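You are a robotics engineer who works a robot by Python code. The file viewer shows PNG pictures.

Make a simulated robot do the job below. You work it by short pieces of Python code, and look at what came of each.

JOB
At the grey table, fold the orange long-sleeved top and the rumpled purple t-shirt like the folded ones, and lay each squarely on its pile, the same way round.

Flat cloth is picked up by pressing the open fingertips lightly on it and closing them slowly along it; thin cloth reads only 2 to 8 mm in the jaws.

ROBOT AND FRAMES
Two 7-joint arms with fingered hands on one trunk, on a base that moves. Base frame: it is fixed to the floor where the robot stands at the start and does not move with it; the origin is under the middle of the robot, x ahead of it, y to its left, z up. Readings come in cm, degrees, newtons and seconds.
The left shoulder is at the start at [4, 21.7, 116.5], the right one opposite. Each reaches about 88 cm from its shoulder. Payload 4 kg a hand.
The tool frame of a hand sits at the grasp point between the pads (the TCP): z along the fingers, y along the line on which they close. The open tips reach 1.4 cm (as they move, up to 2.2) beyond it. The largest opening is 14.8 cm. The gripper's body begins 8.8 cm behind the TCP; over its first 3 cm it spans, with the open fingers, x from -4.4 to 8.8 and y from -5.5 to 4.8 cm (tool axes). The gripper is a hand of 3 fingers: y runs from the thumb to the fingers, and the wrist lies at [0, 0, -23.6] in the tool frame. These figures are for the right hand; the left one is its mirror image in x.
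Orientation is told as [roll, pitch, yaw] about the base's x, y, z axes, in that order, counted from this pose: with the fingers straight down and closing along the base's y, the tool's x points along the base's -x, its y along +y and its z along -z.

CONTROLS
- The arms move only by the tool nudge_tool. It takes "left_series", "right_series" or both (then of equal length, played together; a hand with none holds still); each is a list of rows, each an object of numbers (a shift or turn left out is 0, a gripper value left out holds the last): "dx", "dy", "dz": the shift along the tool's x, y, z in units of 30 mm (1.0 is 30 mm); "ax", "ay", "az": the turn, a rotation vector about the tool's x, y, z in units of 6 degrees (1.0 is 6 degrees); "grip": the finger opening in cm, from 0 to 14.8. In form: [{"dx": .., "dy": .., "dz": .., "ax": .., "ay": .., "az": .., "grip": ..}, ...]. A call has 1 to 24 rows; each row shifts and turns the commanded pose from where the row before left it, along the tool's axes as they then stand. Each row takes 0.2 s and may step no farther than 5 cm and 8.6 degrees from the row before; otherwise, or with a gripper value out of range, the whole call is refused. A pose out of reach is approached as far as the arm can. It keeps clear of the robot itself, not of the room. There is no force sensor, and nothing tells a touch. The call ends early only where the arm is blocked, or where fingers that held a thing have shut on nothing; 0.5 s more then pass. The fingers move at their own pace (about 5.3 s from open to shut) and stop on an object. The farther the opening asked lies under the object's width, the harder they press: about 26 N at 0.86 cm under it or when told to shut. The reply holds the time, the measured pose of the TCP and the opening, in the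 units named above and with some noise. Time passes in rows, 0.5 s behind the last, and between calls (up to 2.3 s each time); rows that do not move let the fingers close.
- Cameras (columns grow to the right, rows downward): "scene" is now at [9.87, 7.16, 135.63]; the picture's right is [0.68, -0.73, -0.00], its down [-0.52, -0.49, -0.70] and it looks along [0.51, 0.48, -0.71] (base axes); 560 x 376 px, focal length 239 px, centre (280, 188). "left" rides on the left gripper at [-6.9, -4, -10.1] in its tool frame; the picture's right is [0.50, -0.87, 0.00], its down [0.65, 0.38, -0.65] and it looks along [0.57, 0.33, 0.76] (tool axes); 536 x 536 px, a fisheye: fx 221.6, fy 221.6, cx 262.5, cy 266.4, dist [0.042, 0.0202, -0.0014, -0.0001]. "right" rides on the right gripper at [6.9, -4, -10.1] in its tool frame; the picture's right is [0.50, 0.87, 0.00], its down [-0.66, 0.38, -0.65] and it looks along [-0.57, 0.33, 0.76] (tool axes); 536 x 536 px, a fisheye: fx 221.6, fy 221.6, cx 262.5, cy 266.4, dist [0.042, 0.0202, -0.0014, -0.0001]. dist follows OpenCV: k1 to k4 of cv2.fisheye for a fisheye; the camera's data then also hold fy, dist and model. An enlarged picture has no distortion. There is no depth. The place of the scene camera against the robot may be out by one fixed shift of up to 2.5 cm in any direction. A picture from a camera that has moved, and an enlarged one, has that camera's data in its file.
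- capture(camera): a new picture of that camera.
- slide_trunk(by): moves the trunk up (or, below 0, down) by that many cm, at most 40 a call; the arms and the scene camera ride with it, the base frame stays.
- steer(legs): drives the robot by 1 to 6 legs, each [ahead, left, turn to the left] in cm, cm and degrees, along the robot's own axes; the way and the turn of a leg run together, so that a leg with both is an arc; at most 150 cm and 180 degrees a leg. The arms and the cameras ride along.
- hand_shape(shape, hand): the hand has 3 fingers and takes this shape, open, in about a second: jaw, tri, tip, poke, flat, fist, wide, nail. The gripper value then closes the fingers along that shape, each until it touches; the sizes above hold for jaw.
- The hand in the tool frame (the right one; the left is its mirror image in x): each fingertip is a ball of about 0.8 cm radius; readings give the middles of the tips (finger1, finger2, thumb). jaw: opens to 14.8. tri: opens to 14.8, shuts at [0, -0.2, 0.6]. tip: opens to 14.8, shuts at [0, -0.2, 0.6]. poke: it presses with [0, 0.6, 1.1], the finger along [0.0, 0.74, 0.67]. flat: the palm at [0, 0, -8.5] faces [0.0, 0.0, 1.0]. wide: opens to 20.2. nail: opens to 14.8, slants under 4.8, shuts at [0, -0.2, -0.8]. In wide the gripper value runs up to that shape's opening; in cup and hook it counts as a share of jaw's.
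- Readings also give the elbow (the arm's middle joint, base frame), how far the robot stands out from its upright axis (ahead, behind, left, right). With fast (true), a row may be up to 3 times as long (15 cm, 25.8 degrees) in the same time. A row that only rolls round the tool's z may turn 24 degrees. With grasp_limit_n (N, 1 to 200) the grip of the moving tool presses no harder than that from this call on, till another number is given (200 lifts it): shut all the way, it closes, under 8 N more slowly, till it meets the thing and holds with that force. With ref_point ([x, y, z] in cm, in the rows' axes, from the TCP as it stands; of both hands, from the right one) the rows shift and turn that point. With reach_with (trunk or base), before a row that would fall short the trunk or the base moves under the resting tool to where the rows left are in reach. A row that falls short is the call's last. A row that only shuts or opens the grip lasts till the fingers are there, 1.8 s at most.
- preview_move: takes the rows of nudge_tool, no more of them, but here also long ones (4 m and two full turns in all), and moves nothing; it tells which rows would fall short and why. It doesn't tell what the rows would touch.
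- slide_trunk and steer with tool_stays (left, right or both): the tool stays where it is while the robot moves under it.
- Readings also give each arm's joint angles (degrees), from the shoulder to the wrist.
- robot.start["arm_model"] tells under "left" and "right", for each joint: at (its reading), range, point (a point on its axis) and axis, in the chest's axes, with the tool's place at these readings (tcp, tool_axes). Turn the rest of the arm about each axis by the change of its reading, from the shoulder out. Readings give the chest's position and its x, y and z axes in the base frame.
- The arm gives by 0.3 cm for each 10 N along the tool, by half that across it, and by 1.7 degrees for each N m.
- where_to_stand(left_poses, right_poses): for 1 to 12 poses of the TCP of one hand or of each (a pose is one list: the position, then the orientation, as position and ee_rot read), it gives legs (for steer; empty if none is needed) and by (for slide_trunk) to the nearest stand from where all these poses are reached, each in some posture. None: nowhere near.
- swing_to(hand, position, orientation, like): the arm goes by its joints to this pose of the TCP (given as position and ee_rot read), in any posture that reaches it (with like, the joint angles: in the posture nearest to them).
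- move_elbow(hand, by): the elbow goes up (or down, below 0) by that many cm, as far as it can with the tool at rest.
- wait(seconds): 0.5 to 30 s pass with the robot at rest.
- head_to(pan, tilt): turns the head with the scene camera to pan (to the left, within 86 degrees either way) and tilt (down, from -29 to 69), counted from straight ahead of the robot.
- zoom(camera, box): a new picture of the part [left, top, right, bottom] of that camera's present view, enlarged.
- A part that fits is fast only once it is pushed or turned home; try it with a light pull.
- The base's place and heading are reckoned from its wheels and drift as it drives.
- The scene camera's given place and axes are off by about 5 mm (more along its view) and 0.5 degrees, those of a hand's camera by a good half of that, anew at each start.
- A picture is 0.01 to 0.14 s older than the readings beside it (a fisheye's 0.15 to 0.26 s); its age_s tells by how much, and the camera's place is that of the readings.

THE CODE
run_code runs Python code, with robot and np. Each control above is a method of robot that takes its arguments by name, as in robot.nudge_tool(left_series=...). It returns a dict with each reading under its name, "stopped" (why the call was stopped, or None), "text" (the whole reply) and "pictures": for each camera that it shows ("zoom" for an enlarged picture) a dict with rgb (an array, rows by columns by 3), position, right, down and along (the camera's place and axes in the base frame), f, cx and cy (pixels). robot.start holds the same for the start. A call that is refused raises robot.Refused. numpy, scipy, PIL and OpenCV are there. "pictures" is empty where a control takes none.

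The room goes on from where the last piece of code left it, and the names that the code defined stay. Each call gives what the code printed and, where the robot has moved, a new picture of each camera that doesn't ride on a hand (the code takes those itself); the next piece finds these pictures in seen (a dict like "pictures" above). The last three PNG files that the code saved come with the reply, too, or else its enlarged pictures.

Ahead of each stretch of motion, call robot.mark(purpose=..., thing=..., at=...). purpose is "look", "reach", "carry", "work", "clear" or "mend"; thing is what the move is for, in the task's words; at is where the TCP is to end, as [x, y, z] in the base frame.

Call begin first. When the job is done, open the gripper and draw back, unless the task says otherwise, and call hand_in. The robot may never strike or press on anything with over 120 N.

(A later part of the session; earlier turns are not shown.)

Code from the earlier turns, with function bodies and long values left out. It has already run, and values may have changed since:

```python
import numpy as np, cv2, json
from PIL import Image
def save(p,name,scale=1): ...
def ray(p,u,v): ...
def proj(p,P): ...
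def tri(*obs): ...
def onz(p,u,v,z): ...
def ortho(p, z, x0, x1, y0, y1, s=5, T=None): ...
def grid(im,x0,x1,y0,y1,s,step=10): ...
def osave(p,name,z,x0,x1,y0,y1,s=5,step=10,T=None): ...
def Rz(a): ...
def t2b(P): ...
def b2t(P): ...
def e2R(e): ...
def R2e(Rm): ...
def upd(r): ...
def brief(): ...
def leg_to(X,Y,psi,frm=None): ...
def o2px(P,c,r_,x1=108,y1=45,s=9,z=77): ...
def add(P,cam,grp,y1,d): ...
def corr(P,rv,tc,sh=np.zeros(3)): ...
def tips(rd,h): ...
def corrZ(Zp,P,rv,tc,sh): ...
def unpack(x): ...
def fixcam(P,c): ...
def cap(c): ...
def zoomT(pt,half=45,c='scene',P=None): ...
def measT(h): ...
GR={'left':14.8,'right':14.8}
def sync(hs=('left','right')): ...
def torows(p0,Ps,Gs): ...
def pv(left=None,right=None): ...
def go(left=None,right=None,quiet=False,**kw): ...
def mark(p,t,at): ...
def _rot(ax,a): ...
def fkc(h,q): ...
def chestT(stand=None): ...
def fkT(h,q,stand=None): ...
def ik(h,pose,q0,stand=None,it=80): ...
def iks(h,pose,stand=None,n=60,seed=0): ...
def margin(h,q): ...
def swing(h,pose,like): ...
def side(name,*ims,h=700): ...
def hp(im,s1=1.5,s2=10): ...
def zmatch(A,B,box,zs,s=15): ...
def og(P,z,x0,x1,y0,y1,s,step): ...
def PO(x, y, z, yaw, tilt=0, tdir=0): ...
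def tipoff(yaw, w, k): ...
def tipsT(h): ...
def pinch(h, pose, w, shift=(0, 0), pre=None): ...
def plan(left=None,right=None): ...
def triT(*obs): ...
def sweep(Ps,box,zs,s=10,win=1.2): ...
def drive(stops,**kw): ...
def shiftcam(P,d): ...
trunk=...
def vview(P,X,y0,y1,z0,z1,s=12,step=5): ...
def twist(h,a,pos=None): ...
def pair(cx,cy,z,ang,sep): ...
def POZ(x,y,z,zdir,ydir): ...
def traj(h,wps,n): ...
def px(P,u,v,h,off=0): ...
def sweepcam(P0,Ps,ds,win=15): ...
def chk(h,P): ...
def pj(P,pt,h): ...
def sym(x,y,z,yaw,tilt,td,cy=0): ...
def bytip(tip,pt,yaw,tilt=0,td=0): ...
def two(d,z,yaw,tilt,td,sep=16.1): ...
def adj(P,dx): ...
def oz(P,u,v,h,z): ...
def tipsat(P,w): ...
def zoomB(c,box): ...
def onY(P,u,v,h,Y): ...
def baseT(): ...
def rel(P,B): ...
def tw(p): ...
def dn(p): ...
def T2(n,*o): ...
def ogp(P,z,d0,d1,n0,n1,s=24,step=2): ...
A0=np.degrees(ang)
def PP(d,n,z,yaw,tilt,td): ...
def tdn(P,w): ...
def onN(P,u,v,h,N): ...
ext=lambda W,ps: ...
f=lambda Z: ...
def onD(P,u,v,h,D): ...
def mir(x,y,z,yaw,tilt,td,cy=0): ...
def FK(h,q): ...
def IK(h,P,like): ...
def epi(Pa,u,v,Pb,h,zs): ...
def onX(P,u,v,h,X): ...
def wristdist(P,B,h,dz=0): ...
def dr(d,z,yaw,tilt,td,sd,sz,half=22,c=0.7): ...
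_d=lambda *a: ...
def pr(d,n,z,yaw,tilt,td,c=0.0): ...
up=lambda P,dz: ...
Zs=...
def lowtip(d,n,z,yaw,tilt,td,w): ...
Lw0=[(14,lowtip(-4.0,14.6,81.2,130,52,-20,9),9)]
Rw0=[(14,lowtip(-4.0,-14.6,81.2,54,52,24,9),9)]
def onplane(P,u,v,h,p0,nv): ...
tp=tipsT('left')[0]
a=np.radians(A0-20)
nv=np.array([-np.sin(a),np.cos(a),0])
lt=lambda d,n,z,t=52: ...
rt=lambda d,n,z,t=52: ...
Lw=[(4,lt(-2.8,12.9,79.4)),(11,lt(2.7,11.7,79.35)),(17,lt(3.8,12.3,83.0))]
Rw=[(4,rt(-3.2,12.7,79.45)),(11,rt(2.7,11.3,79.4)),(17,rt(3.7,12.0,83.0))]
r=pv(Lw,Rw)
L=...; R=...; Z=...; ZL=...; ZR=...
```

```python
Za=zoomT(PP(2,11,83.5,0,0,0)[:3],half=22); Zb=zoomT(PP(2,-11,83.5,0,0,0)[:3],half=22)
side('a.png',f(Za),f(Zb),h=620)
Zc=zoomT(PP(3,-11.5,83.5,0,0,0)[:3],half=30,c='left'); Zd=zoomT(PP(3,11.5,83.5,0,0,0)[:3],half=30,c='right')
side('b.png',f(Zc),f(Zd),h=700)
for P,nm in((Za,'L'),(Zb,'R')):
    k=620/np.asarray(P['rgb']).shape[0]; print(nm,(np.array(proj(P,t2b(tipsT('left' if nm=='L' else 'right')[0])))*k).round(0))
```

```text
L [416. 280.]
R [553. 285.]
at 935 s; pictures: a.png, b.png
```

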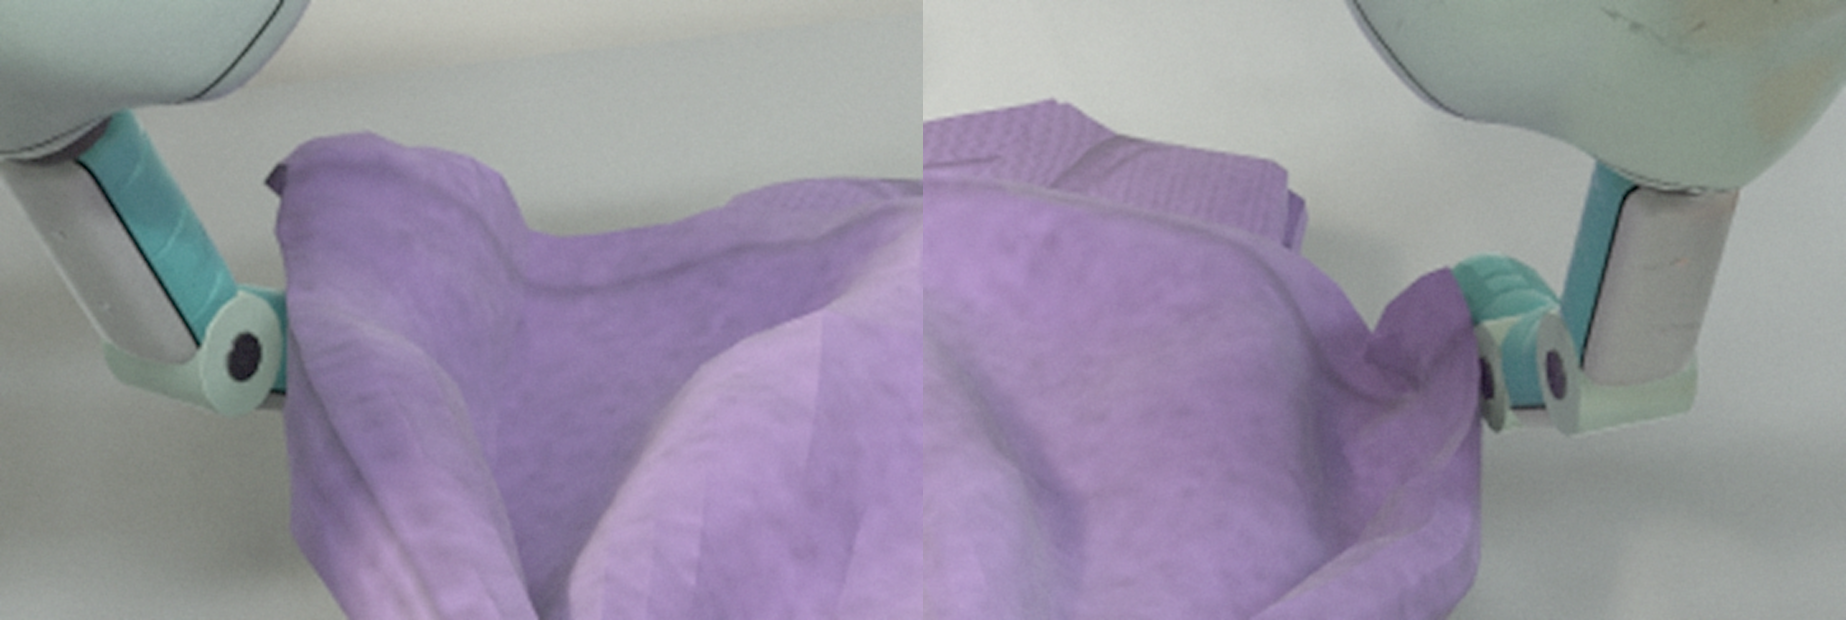

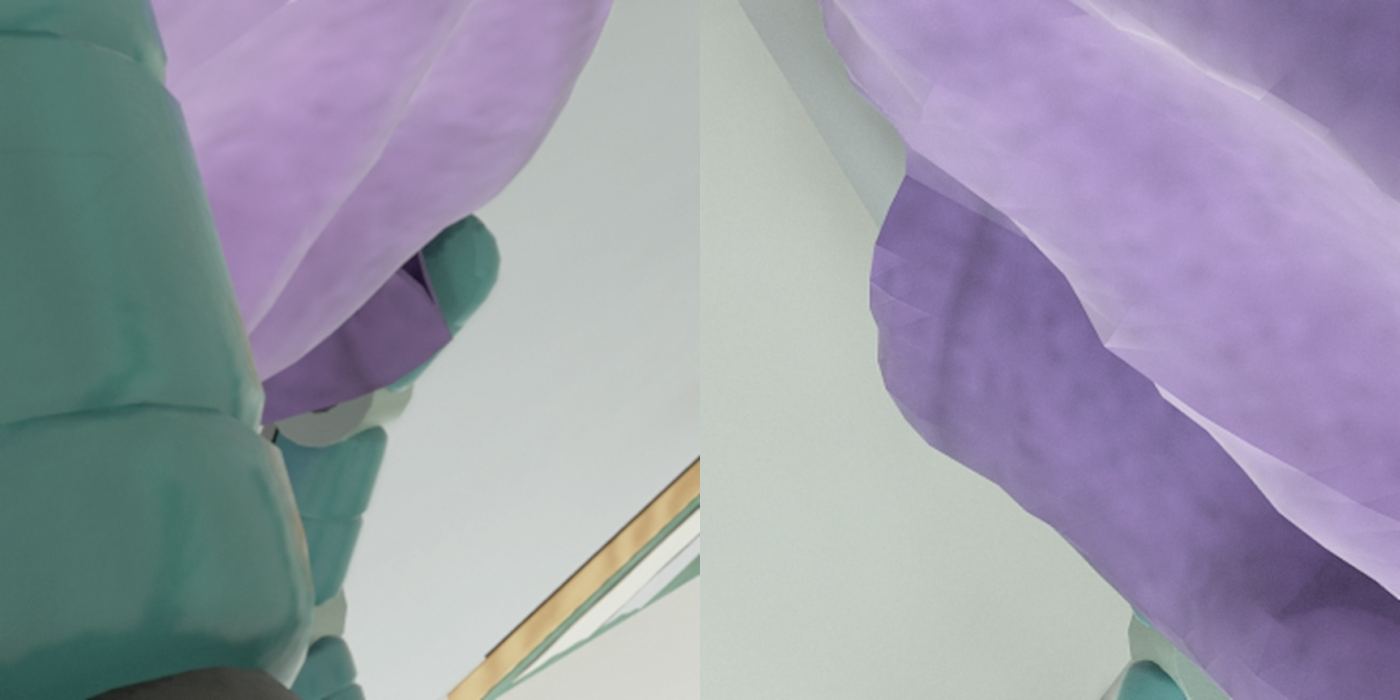

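```python
Lw=[(4,lt(4.3,11.6,85.0)),(8,lt(4.8,9.8,86.3)),(12,lt(5.3,7.3,86.4)),(16,lt(5.7,5.2,85.4))]
Rw=[(5,rt(3.0,12.2,79.7)),(10,rt(3.2,10.6,79.5)),(16,rt(3.6,10.5,82.6))]
r=pv(Lw,Rw)
if 'every row' in r['text']:
    go(Lw,Rw)
    L=cap('left'); R=cap('right'); Z=zoomT([90,39.5,84],half=70)
    ZL=zoomT(PP(3,7,83,0,0,0)[:3],half=110,c='left'); ZR=zoomT(PP(3,-9,83,0,0,0)[:3],half=95,c='right')
    side('a.png',f(Z),h=800); side('b.png',f(ZL),f(ZR),h=800)
```

```text
left max step 0.8 max turn 0.0
right max step 1.0 max turn 0.0
every row is in reach
left fingertips at the last pose, as now bent (base frame): [[71.8, 79.0, 85.4], [75.4, 73.5, 91.5], [77.6, 82.3, 91.5]]
right fingertips at the last pose, as now bent (base frame): [[71.4, 63.0, 82.5], [73.2, 69.5, 88.8], [77.8, 61.5, 88.8]]
left T [100.24  40.41  89.87] [-32.7  43.   98.4] w 8.99 q [78.5, 16.2, -51.6, 47.8, -137.9, 63.9, 39.5] elb [62. 66. 98.]
right T [93.9  28.05 87.09] [-33.  -43.1  48.6] w 8.99 q [85.6, 9.4, -83.9, 58.5, -144.4, 57.1, 87.1] elb [ 50.  13. 101.]
t 942.3 base T [16.6 45.6] -12.8 chest z 103.62 stopped None
left err [ 0.04  0.04 -0.08 -0.08 -0.03  0.06] tips [[-4.52, 2.55, 0.64], [4.51, 2.59, 0.6], [-0.09, -5.31, 0.58]]
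right err [ 0.07 -0.1  -0.06 -0.38 -0.07 -0.06] tips [[4.53, 2.62, 0.62], [-4.58, 2.67, 0.63], [0.0, -5.24, 0.52]]
at 942 s; pictures: scene, a.png, b.png
```

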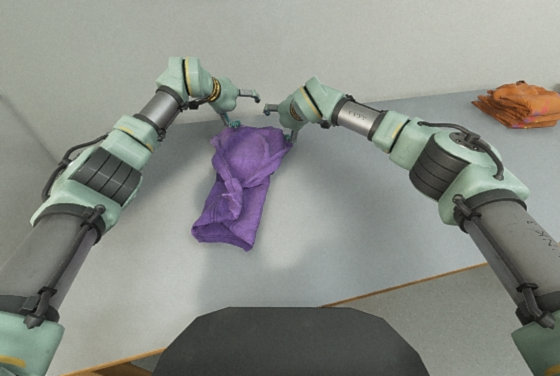

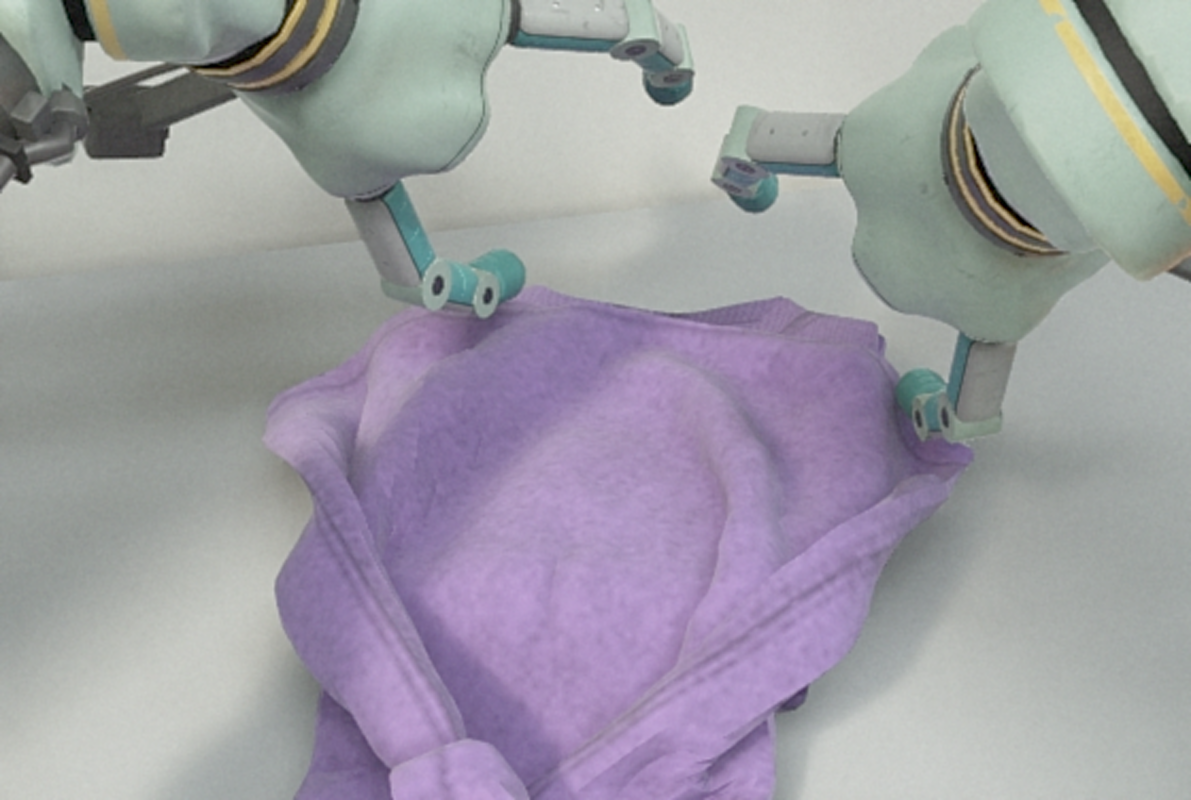

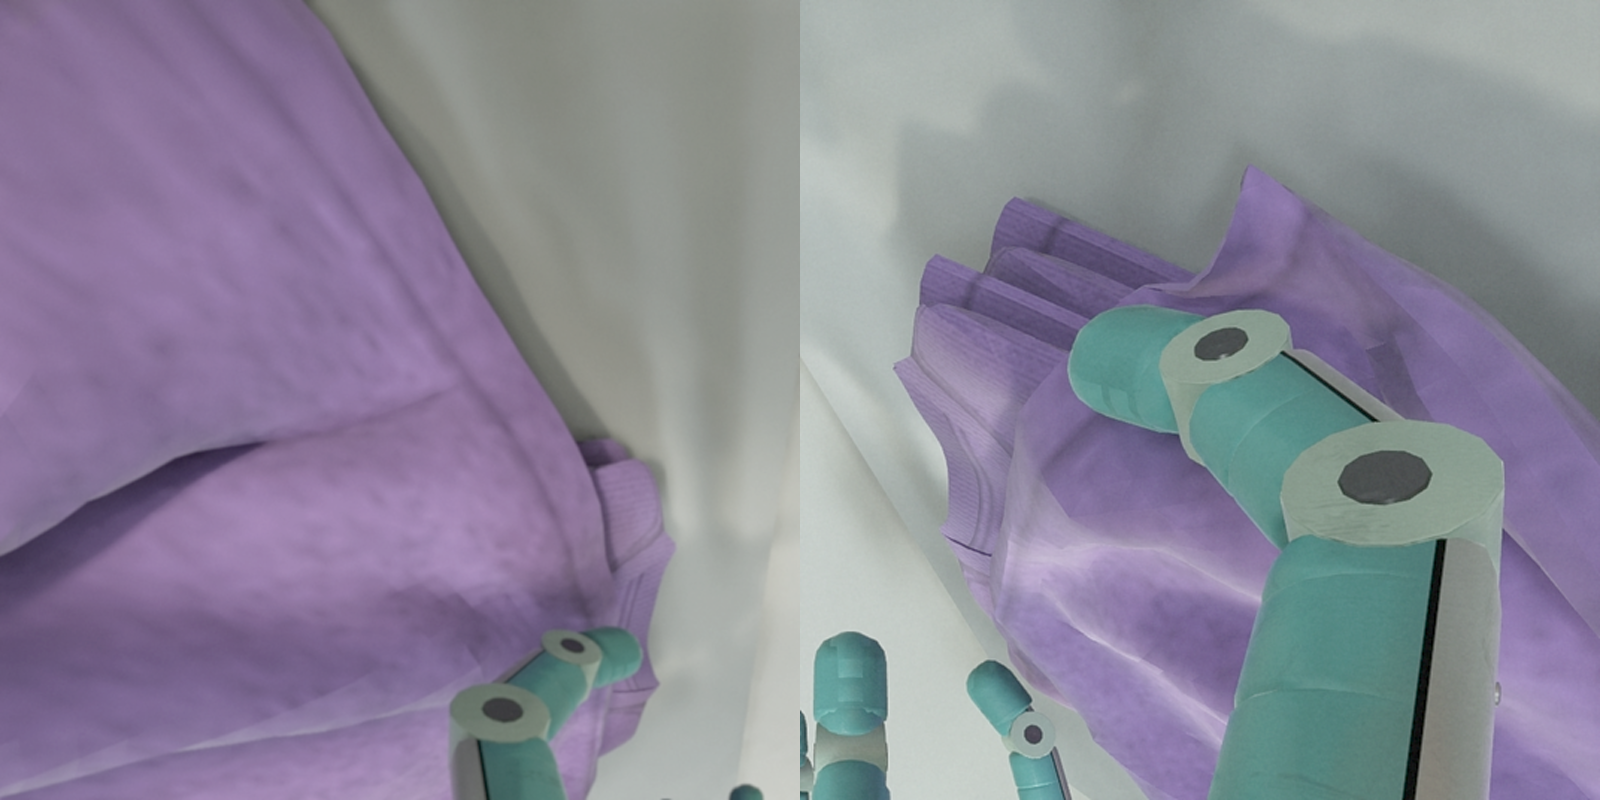

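```python
lt=lambda d,n,z,w=7.5,t=48,y=130: lowtip(d,n,z,y,t,-20,w)
rt=lambda d,n,z,w=7.5,t=48,y=54: lowtip(d,-n,z,y,t,24,w)
Lw=[(6,lt(1.5,12,86,8.5,50),8.5),(14,lt(-4.2,14.4,81.0),7.5)]
Rw=[(3,rt(3,11.2,84.3,9,52),9),(8,rt(-1,14.6,84,8.3,50),8.3),(14,rt(-4.6,14.2,81.0),7.5)]
r=pv(Lw,Rw)
if 'every row' in r['text']:
    mark('mend','purple t-shirt hem corners',Rw[-1][1]); go(Lw,Rw)
    L=cap('left'); R=cap('right'); Zs=zoomT([90,39.5,82],half=60)
    ZL=zoomT(PP(0,11.5,80.5,0,0,0)[:3],half=70,c='left'); ZR=zoomT(PP(0,-11.5,80.5,0,0,0)[:3],half=70,c='right')
    side('a.png',f(Zs),h=900); side('b.png',f(ZL),f(ZR),h=800)
    print([dn(t) for t in tipsT('left')],[dn(t) for t in tipsT('right')])
```

```text
left max step 1.8 max turn 0.4
right max step 1.3 max turn 0.5
every row is in reach
left fingertips at the last pose, as now bent (base frame): [[60.5, 87.2, 80.4], [64.5, 81.6, 86.2], [66.7, 90.4, 86.2]]
right fingertips at the last pose, as now bent (base frame): [[63.1, 58.3, 80.4], [65.4, 65.0, 86.2], [70.0, 57.0, 86.3]]
left T [93.65 52.3  84.67] [-29.   40.2 101. ] w 7.5 q [66.0, 37.0, -49.6, 77.7, -138.8, 71.6, 44.8] elb [58. 79. 93.]
right T [84.69 27.17 84.72] [-29.6 -40.1  46.2] w 7.54 q [86.0, 21.7, -89.0, 87.1, -153.1, 69.6, 99.8] elb [ 47.   6. 101.]
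t 946.3 base T [16.6 45.6] -12.8 chest z 103.54 stopped None
left err [ 0.07 -0.05 -0.11  0.04  0.14  0.29] tips [[-3.98, 2.25, 0.57], [3.79, 2.33, 0.57], [-0.02, -4.46, 0.54]]
right err [ 0.01 -0.06 -0.06 -0.56 -0.04 -0.09] tips [[3.91, 2.28, 0.61], [-3.98, 2.19, 0.58], [-0.02, -4.52, 0.59]]
[array([-4.2, 14.4, 80.9]), array([-1.2,  9.2, 85.9]), array([ 1.4, 16.5, 85.9])] [array([ -4.6, -14.3,  80.9]), array([-2. , -8.9, 86.1]), array([  1.2, -15.9,  86. ])]
at 946 s; pictures: scene, a.png, b.png
```

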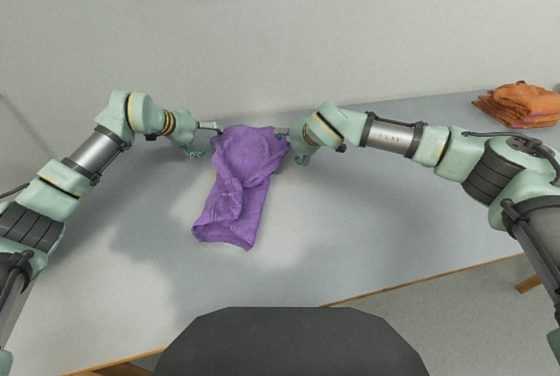

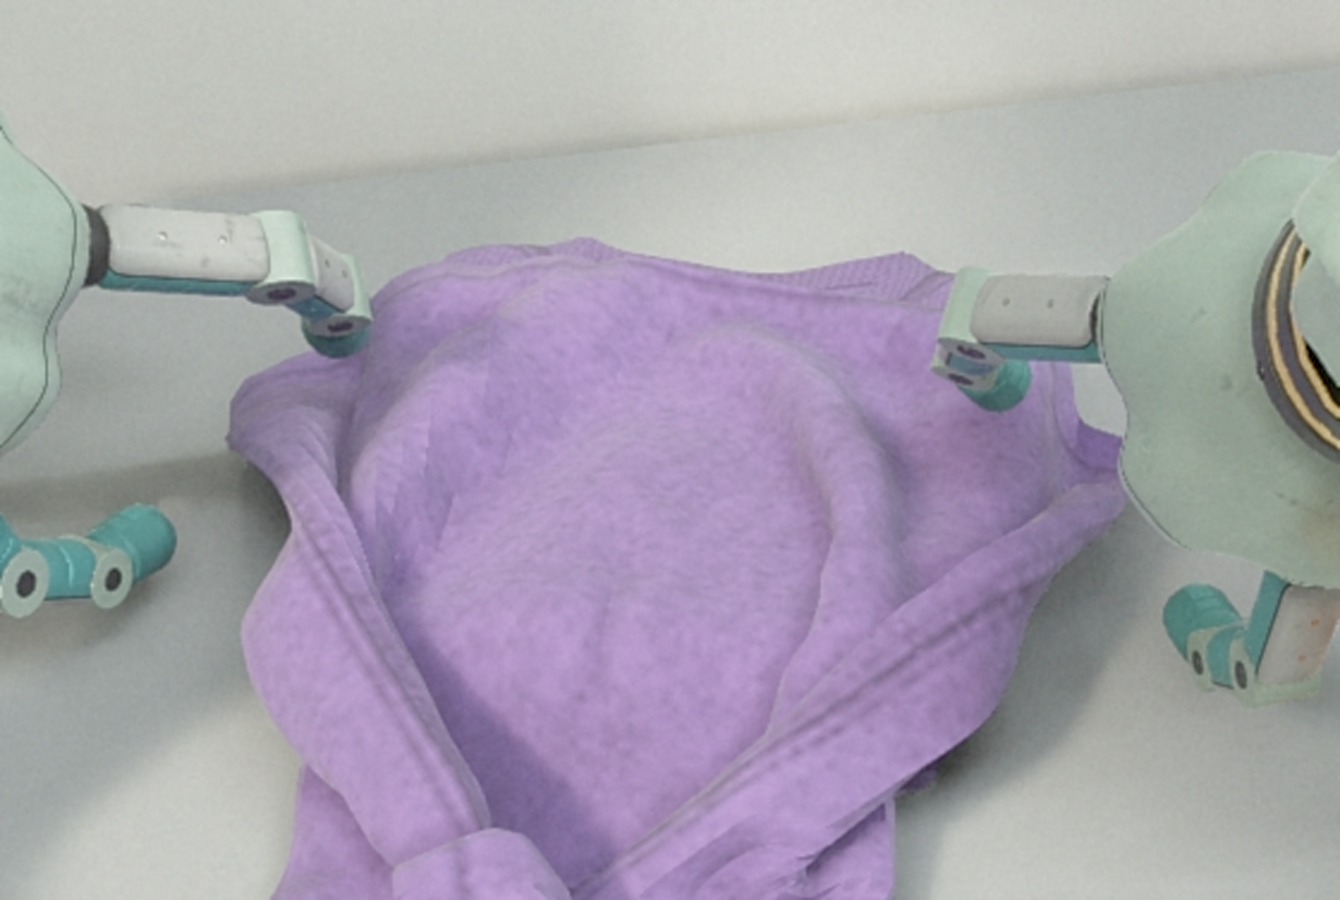

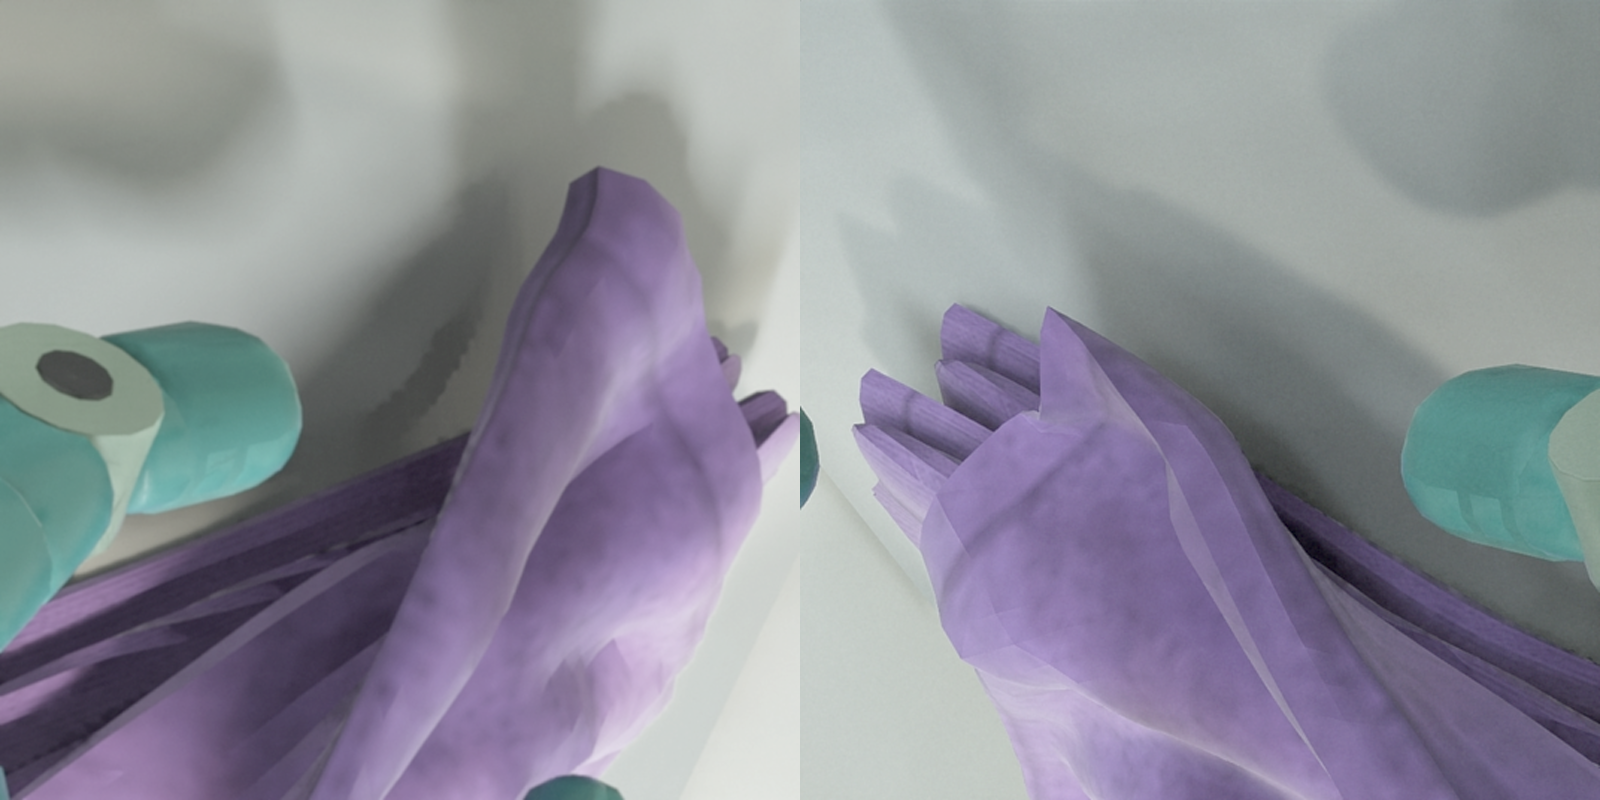

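```python
T2('L corner',px(Zs,227,438,900),px(ZL,590,172,800))
T2('L hem top',px(Zs,243,382,900),px(ZL,680,213,800))
T2('L hem valley',px(Zs,357,345,900),px(ZL,725,375,800))
T2('R hem valley',px(Zs,1078,425,900),px(ZR,238,417,800))
T2('R hem bend',px(Zs,1062,335,900),px(ZR,137,495,800))
k=800/np.asarray(ZR['rgb']).shape[0]
print(dn(b2t(ZR['position'])),dn(b2t(ZL['position'])))
for z in(79.5,80,80.5,81,81.5):
    p=oz(ZR,247,307,800,z); print('Rcorner',dn(p),(np.array(proj(Zs,t2b(p)))*900/np.asarray(Zs['rgb']).shape[0]).round(0))
for nm,(u,v) in dict(a=(1075,490),b=(1030,530),c=(1100,480)).items(): print(nm,[(dn(oz(Zs,u,v,900,z)).tolist(),(np.array(proj(ZR,t2b(oz(Zs,u,v,900,z))))*k+[800,0]).round(0).tolist()) for z in(80,81,82)])
for nm,(u,v) in dict(a=(275,487),b=(292,520)).items(): print(nm,[(dn(oz(Zs,u,v,900,z)).tolist(),(np.array(proj(ZL,t2b(oz(Zs,u,v,900,z))))*k).round(0).tolist()) for z in(80,81,82)])
```

```text
L corner [98.4 51.7 79.1] d,n,z [ 3.  14.4 79.1] [0.36, 0.36]
L hem top [99.5 51.1 80.1] d,n,z [ 4.3 14.2 80.1] [0.27, 0.27]
L hem valley [100.   47.6  81. ] d,n,z [ 5.8 11.  81. ] [0.59, 0.59]
R hem valley [90.9 27.8 80.7] d,n,z [  3.5 -10.6  80.7] [0.0, 0.0]
R hem bend [92.1 28.1 82.7] d,n,z [  4.5 -10.   82.7] [0.17, 0.17]
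[ -9.2 -23.6  88.5] [-9.1 23.3 88.5]
Rcorner [  3.9 -11.9  79.5] [1122.  453.]
Rcorner [  3.2 -12.5  80. ] [1144.  455.]
Rcorner [  2.4 -13.2  80.5] [1167.  457.]
Rcorner [  1.7 -13.8  81. ] [1187.  459.]
Rcorner [  1.  -14.4  81.5] [1210.  461.]
a [([1.3, -10.7, 80.0], [1155.0, 430.0]), ([-0.1, -10.8, 81.0], [1184.0, 503.0]), ([-1.5, -10.8, 82.0], [1212.0, 583.0])]
b [([-0.7, -9.6, 80.0], [1263.0, 524.0]), ([-2.1, -9.7, 81.0], [1292.0, 597.0]), ([-3.4, -9.9, 82.0], [1324.0, 679.0])]
c [([1.8, -11.4, 80.0], [1122.0, 388.0]), ([0.4, -11.5, 81.0], [1150.0, 460.0]), ([-1.0, -11.5, 82.0], [1176.0, 539.0])]
a [([-1.0, 11.6, 80.0], [351.0, 434.0]), ([-2.4, 11.0, 81.0], [307.0, 544.0]), ([-3.7, 10.5, 82.0], [265.0, 658.0])]
b [([-2.5, 10.7, 80.0], [258.0, 513.0]), ([-3.8, 10.1, 81.0], [216.0, 622.0]), ([-5.1, 9.6, 82.0], [171.0, 740.0])]
at 946 s; pictures: none, as the robot has not moved
```

```python
lt=lambda d,n,z,w=7.5,t=48: lowtip(d,n,z,146,t,-12,w)
rt=lambda d,n,z,w=7.5,t=48: lowtip(d,-n,z,26,t,10,w)
Lw=[(7,lt(-2.8,12.9,79.55)),(13,lt(1.9,12.1,79.45)),(16,lt(2.1,12.1,80.3))]
Rw=[(7,rt(-3.4,12.4,79.55)),(13,rt(1.7,11.2,79.45)),(16,rt(1.9,11.2,80.3))]
r=pv(Lw,Rw)
if 'every row' in r['text']:
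    go(Lw,Rw)
    L=cap('left'); R=cap('right'); Zs=zoomT([90,39.5,82],half=60)
    ZL=zoomT(PP(2,11.5,81.5,0,0,0)[:3],half=70,c='left'); ZR=zoomT(PP(2,-11.5,81.5,0,0,0)[:3],half=70,c='right')
    side('a.png',f(Zs),h=900); side('b.png',f(ZL),f(ZR),h=800)
    print([dn(t) for t in tipsT('left')],[dn(t) for t in tipsT('right')])
```

```text
left max step 1.1 max turn 3.1
right max step 1.2 max turn 5.5
every row is in reach
left fingertips at the last pose, as now bent (base frame): [[67.5, 85.6, 80.2], [72.0, 82.1, 85.6], [72.1, 89.9, 84.8]]
right fingertips at the last pose, as now bent (base frame): [[69.7, 62.2, 80.3], [74.0, 65.6, 86.0], [74.8, 57.9, 84.5]]
left T [99.42 49.04 83.9 ] [-22.6  43.5 118.6] w 7.5 q [69.9, 24.9, -49.0, 59.2, -146.9, 68.1, 55.4] elb [60. 72. 94.]
right T [91.55 26.29 83.93] [-17.1 -45.7  14.4] w 7.54 q [89.8, 8.3, -98.0, 62.2, -147.7, 65.1, 122.5] elb [ 51.  13. 103.]
t 950.0 base T [16.6 45.6] -12.8 chest z 103.83 stopped None
left err [ 0.09  0.   -0.15 -0.01 -0.05  0.22] tips [[-3.98, 2.25, 0.57], [3.79, 2.33, 0.57], [-0.02, -4.46, 0.54]]
right err [ 0.02 -0.01 -0.05 -0.08 -0.11 -0.3 ] tips [[3.91, 2.28, 0.61], [-3.98, 2.19, 0.58], [-0.02, -4.52, 0.59]]
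[array([ 2.2, 12.1, 80.2]), array([ 6.3,  8.2, 85.5]), array([ 7.1, 16. , 84.8])] [array([  2. , -11.1,  80.3]), array([ 6.6, -8.2, 85.9]), array([  6.5, -15.9,  84.5])]
at 950 s; pictures: scene, a.png, b.png
```

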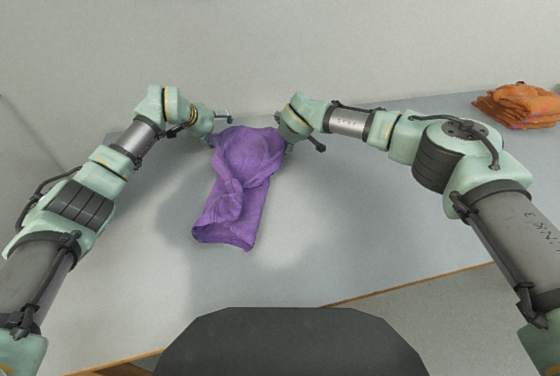

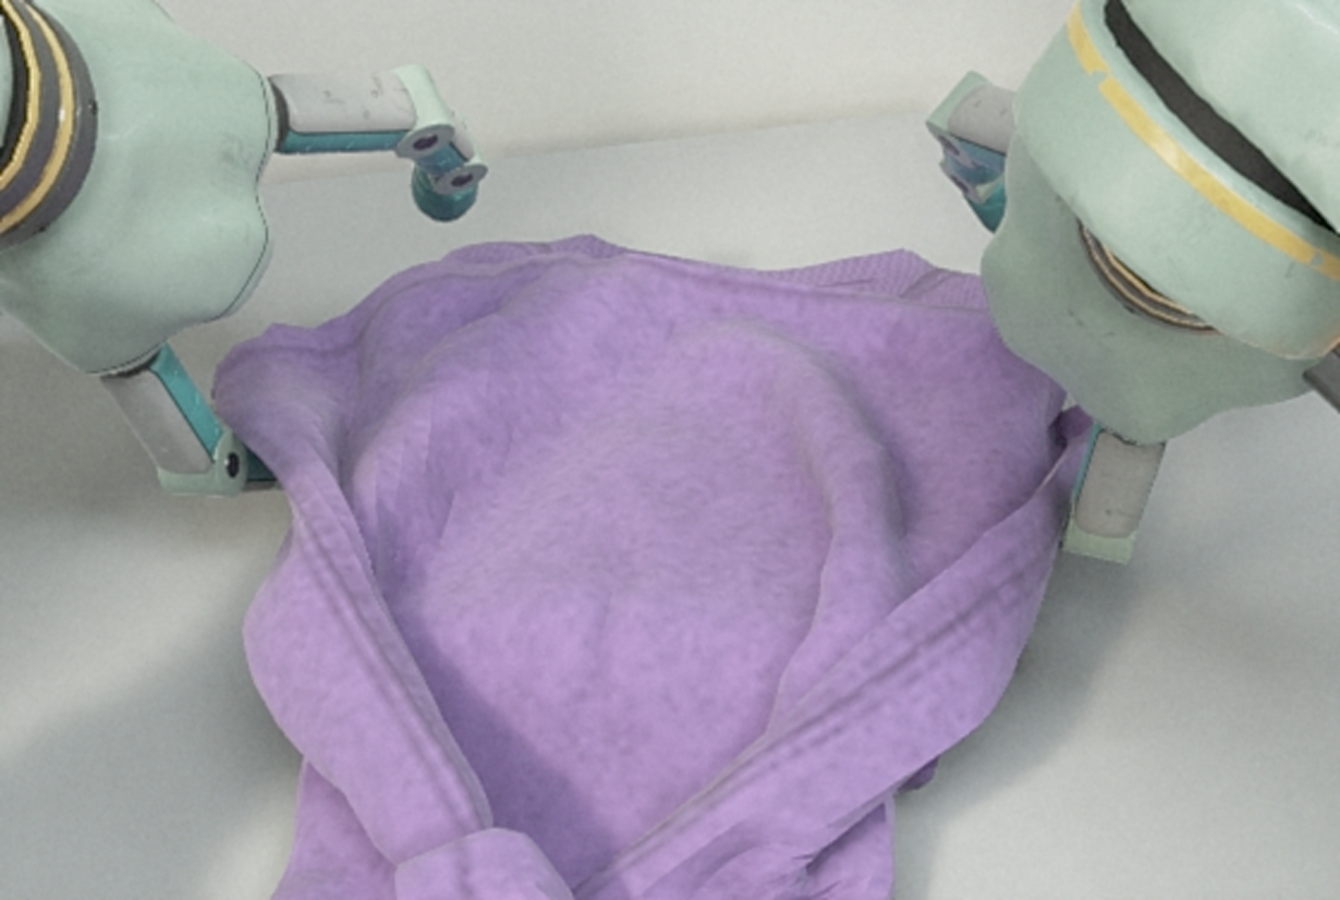

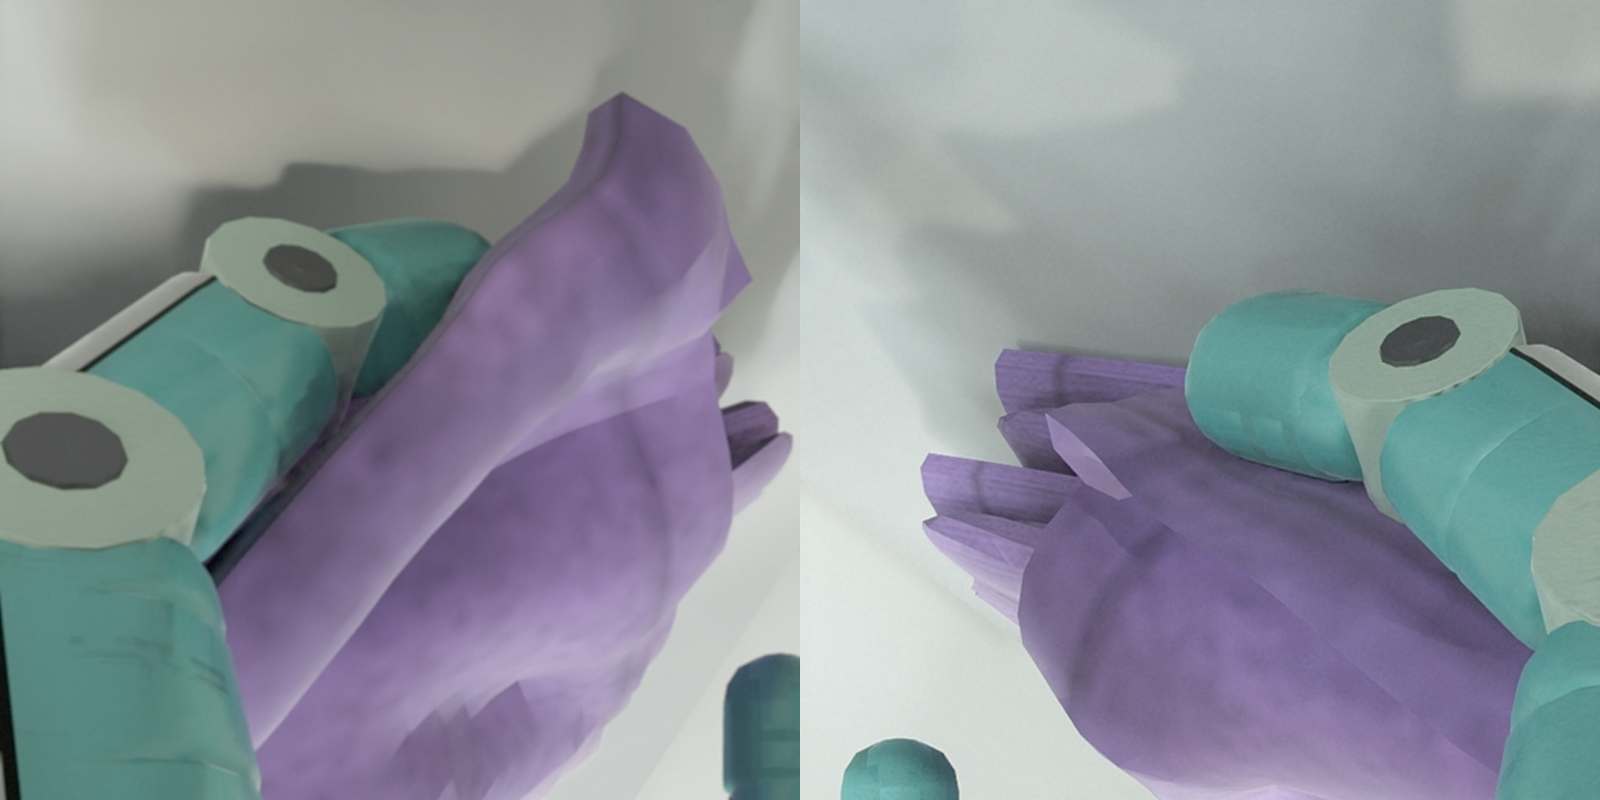

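```python
Zb=zoomT(PP(2,-11,81.5,0,0,0)[:3],half=20); ZR2=zoomT(PP(1,-11,82,0,0,0)[:3],half=50,c='right')
side('a.png',f(Zb),f(ZR2),h=700)
T2('R corner',px(Zs,1078,405,900),px(ZR,247,413,800))
k=800/np.asarray(ZR['rgb']).shape[0]
for nm,(u,v) in dict(a=(1060,470),b=(1020,515),c=(960,570)).items(): print(nm,[(dn(oz(Zs,u,v,900,z)).tolist(),(np.array(proj(ZR,t2b(oz(Zs,u,v,900,z))))*k+[800,0]).round(0).tolist()) for z in(81,82,83)])
T2('L corner',px(Zs,213,395,900),px(ZL,622,93,800))
T2('L hem pt',px(Zs,272,323,900),px(ZL,751,280,800))
```

```text
R corner [92.2 27.4 80.5] d,n,z [  4.8 -10.6  80.5] [0.18, 0.18]
a [([0.6, -10.3, 81.0], [1330.0, 482.0]), ([-0.7, -10.3, 82.0], [1409.0, 583.0]), ([-2.1, -10.5, 83.0], [1514.0, 706.0])]
b [([-1.6, -9.4, 81.0], [1576.0, 569.0]), ([-2.9, -9.5, 82.0], [1692.0, 688.0]), ([-4.2, -9.6, 83.0], [1846.0, 846.0])]
c [([-4.1, -8.0, 81.0], [1939.0, 712.0]), ([-5.3, -8.2, 82.0], [2106.0, 862.0]), ([-6.7, -8.3, 83.0], [2365.0, 1079.0])]
L corner [99. 52. 80.] d,n,z [ 3.5 14.9 80. ] [0.27, 0.27]
L hem pt [100.2  50.   81.5] d,n,z [ 5.3 13.4 81.5] [0.3, 0.3]
at 950 s; pictures: a.png
```

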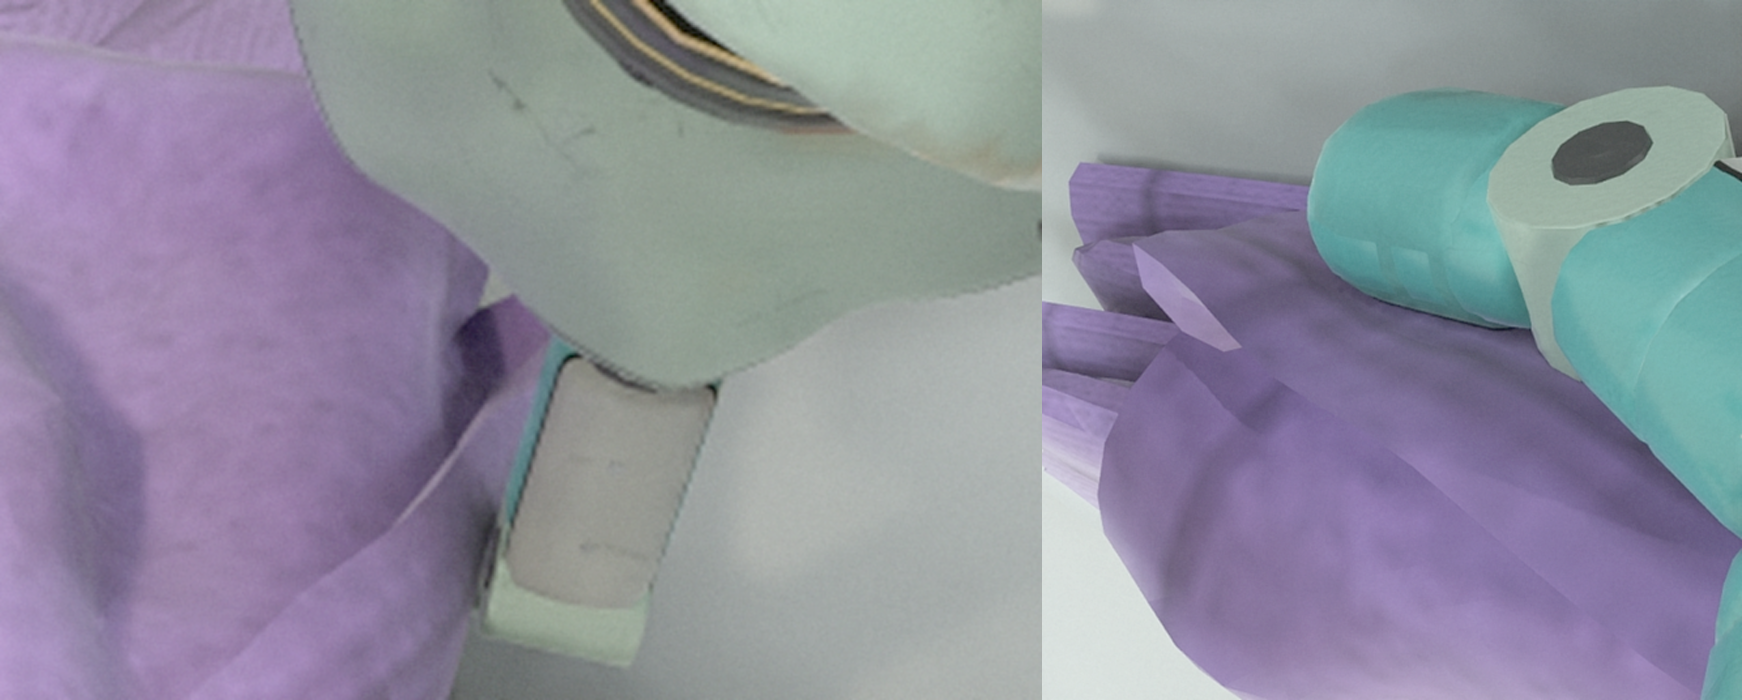

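```python
Lw=[(3,lt(2.7,12.5,80.3),7.5),(4,lt(2.7,12.5,80.4,7.3),0),(11,lt(2.8,12.5,81.0,3.5),0),(17,lt(2.9,12.5,81.5,0.1),0),(20,lt(2.9,12.5,81.5,0.1),0)]
rt2=lambda d,n,z,w,y=70,td=20: lowtip(d,-n,z,y,48,td,w)
Rw=[(6,rt2(2.2,11.4,81.4,6.5,45,15),6.5),(13,rt2(2.4,11.8,82.5,5.0),5.0)]
r=pv(Lw,Rw)
if 'every row' in r['text']:
    go(Lw,Rw); GR['left']=0
    L=cap('left'); R=cap('right'); Zs=zoomT([90,39.5,82],half=60)
    ZL=zoomT(PP(3,12,82,0,0,0)[:3],half=70,c='left'); ZR=zoomT(PP(2,-11,82.5,0,0,0)[:3],half=70,c='right')
    side('a.png',f(Zs),h=900); side('b.png',f(ZL),f(ZR),h=800)
    print([dn(t) for t in tipsT('left')],[dn(t) for t in tipsT('right')])
```

```text
left max step 0.3 max turn 0.0
right max step 0.3 max turn 4.5
every row is in reach
left fingertips at the last pose, as now bent (base frame): [[65.8, 85.8, 78.7], [70.3, 82.3, 84.0], [70.4, 90.1, 83.2]]
right fingertips at the last pose, as now bent (base frame): [[69.7, 60.9, 81.6], [70.2, 67.8, 85.4], [75.0, 61.9, 87.4]]
left T [97.95 50.   82.39] [-22.6  43.5 118.6] w 0.0 q [66.7, 27.8, -48.9, 65.2, -148.0, 68.3, 58.2] elb [59. 74. 92.]
right T [91.09 28.11 85.09] [-40.6 -28.5  62.1] w 5.17 q [93.8, 10.4, -103.6, 65.5, -136.6, 54.7, 84.8] elb [ 50.  12. 106.]
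t 954.1 base T [16.6 45.6] -12.8 chest z 103.83 stopped None
left err [ 0.11  0.04 -0.14 -0.01 -0.05  0.22] tips [[-0.87, 0.57, 0.8], [0.6, 0.2, 0.78], [0.0, -0.71, 0.74]]
right err [-0.01 -0.09 -0.12 -0.21  0.03 -0.09] tips [[2.82, 1.67, 0.46], [-2.81, 1.59, 0.59], [0.01, -3.3, 0.62]]
[array([ 3. , 12.5, 81.1]), array([ 3.9, 12.1, 82.2]), array([ 4. , 13.2, 82.1])] [array([  2.3, -11.9,  82.5]), array([ 3.2, -7. , 85.1]), array([  6.3, -11.6,  86.6])]
at 955 s; pictures: scene, a.png, b.png
```

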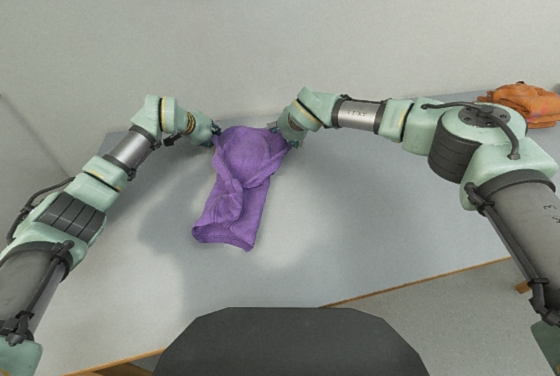

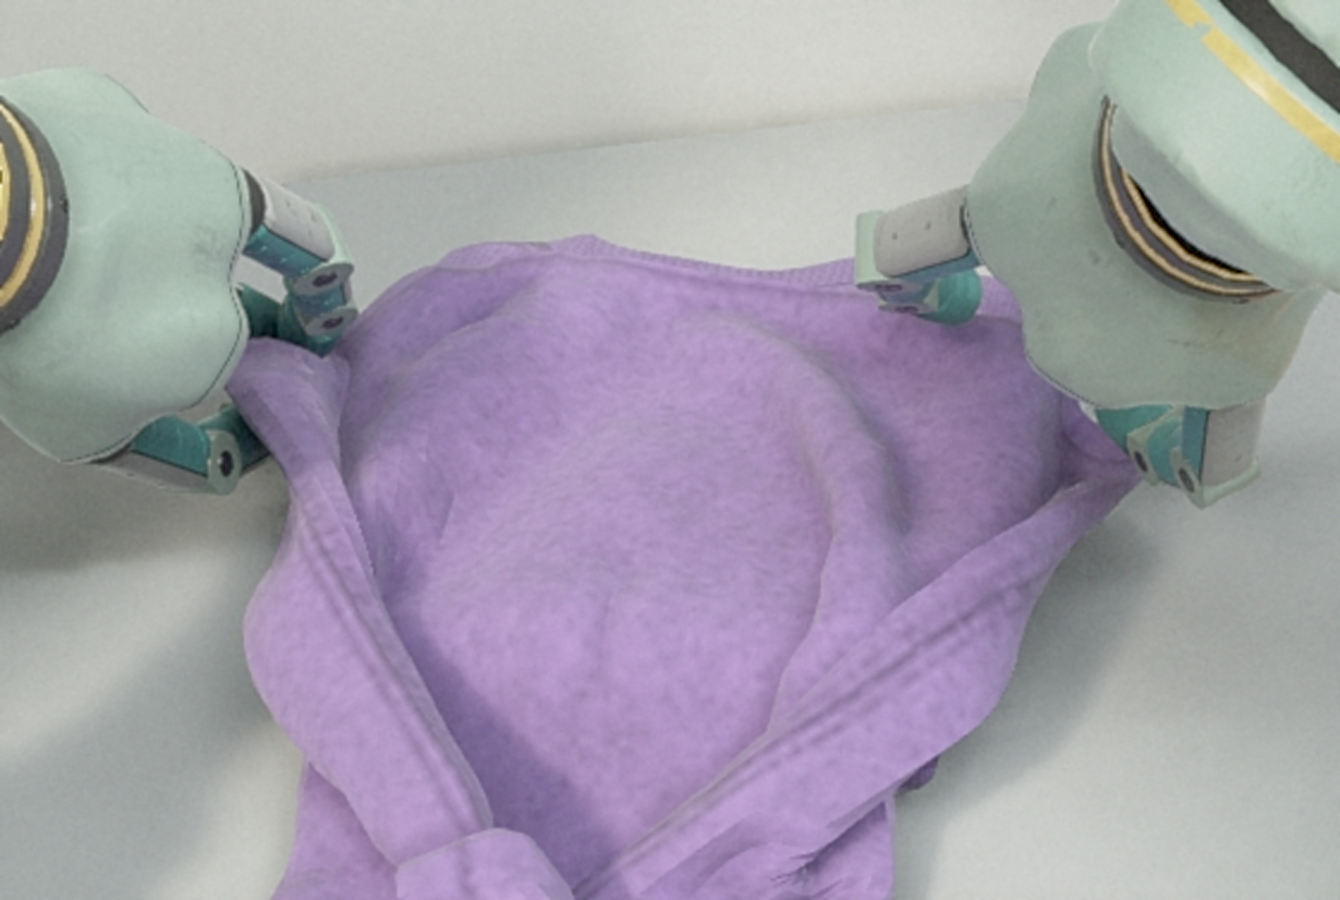

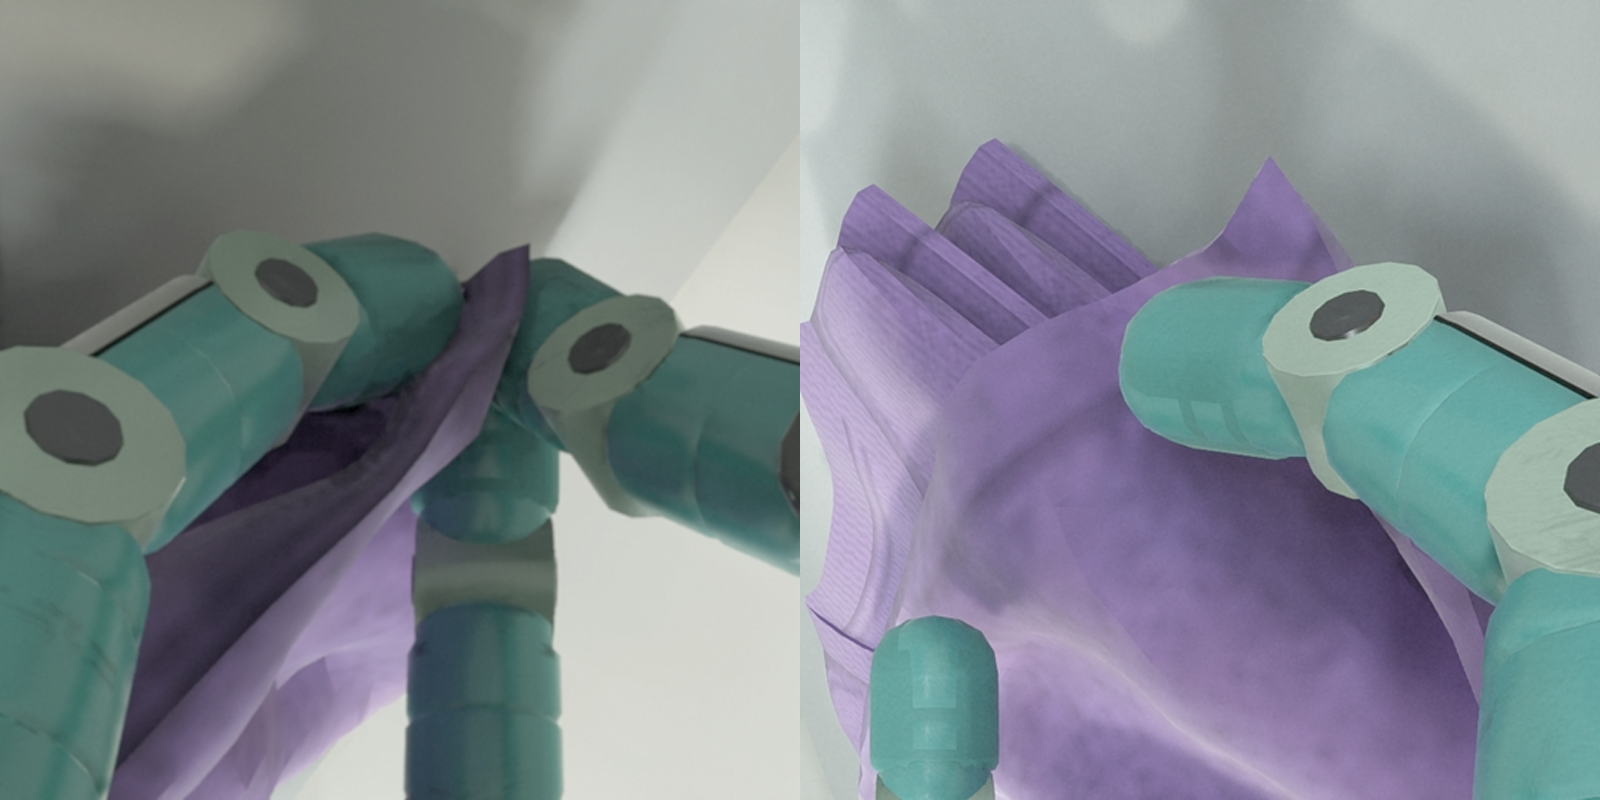

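```python
Lw=[(5,PP(3.8,12.3,85.3,130,48,-14)),(10,PP(4.6,9.6,87.6,102,47,-18)),(15,PP(5.2,6.4,87.5,74,46,-21)),(20,PP(5.4,4.3,85.6,57,46,-22))]
Rw=[(6,PP(2.8,-13.0,86.5,55,42,20),4.2),(16,PP(1.8,-13.0,85.3,22,32,20),3.2)]
r=pv(Lw,Rw)
if 'every row' in r['text']:
    mark('work','purple t-shirt left hem corner',Lw[-1][1]); go(Lw,Rw)
    L=cap('left'); R=cap('right'); Zs=zoomT([88,40,82],half=70)
    ZR=zoomT(PP(2,-11.5,81,0,0,0)[:3],half=70,c='right')
    side('a.png',f(Zs),h=900); side('b.png',f(L),f(ZR),h=800)
    Image.fromarray(np.hstack([ogp(L,82.8,-14,12,-4,16,26),ogp(Zs,82.8,-14,12,-16,16,26)]).astype(np.uint8)).save('c.png')
```

```text
left max step 0.9 max turn 5.9
right max step 0.8 max turn 4.6
every row is in reach
left fingertips at the last pose, as now bent (base frame): [[72.2, 78.9, 84.7], [71.8, 77.5, 84.7], [72.5, 77.7, 85.5]]
right fingertips at the last pose, as now bent (base frame): [[67.1, 60.9, 83.3], [71.4, 63.0, 86.2], [71.6, 57.6, 84.8]]
left T [97.56 41.33 85.48] [-45.4  -8.   42. ] w 0.0 q [79.6, 21.1, -66.7, 53.5, -128.0, 62.3, -26.1] elb [62. 69. 99.]
right T [88.56 25.98 85.23] [ -1.4 -32.    3.6] w 3.11 q [93.7, 8.8, -94.8, 55.3, -123.8, 72.8, 104.9] elb [ 51.  13. 106.]
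t 959.4 base T [16.6 45.6] -12.8 chest z 103.83 stopped None
left err [ 0.12 -0.02 -0.12  0.07 -0.11  0.19] tips [[-0.87, 0.62, 0.87], [0.59, 0.1, 0.84], [0.04, -0.71, 0.69]]
right err [ 0.01 -0.11 -0.07 -0.15 -0.02 -0.26] tips [[2.1, 1.19, 0.58], [-2.07, 1.15, 0.64], [-0.07, -2.4, 0.6]]
at 959 s; pictures: scene, a.png, b.png, c.png
```

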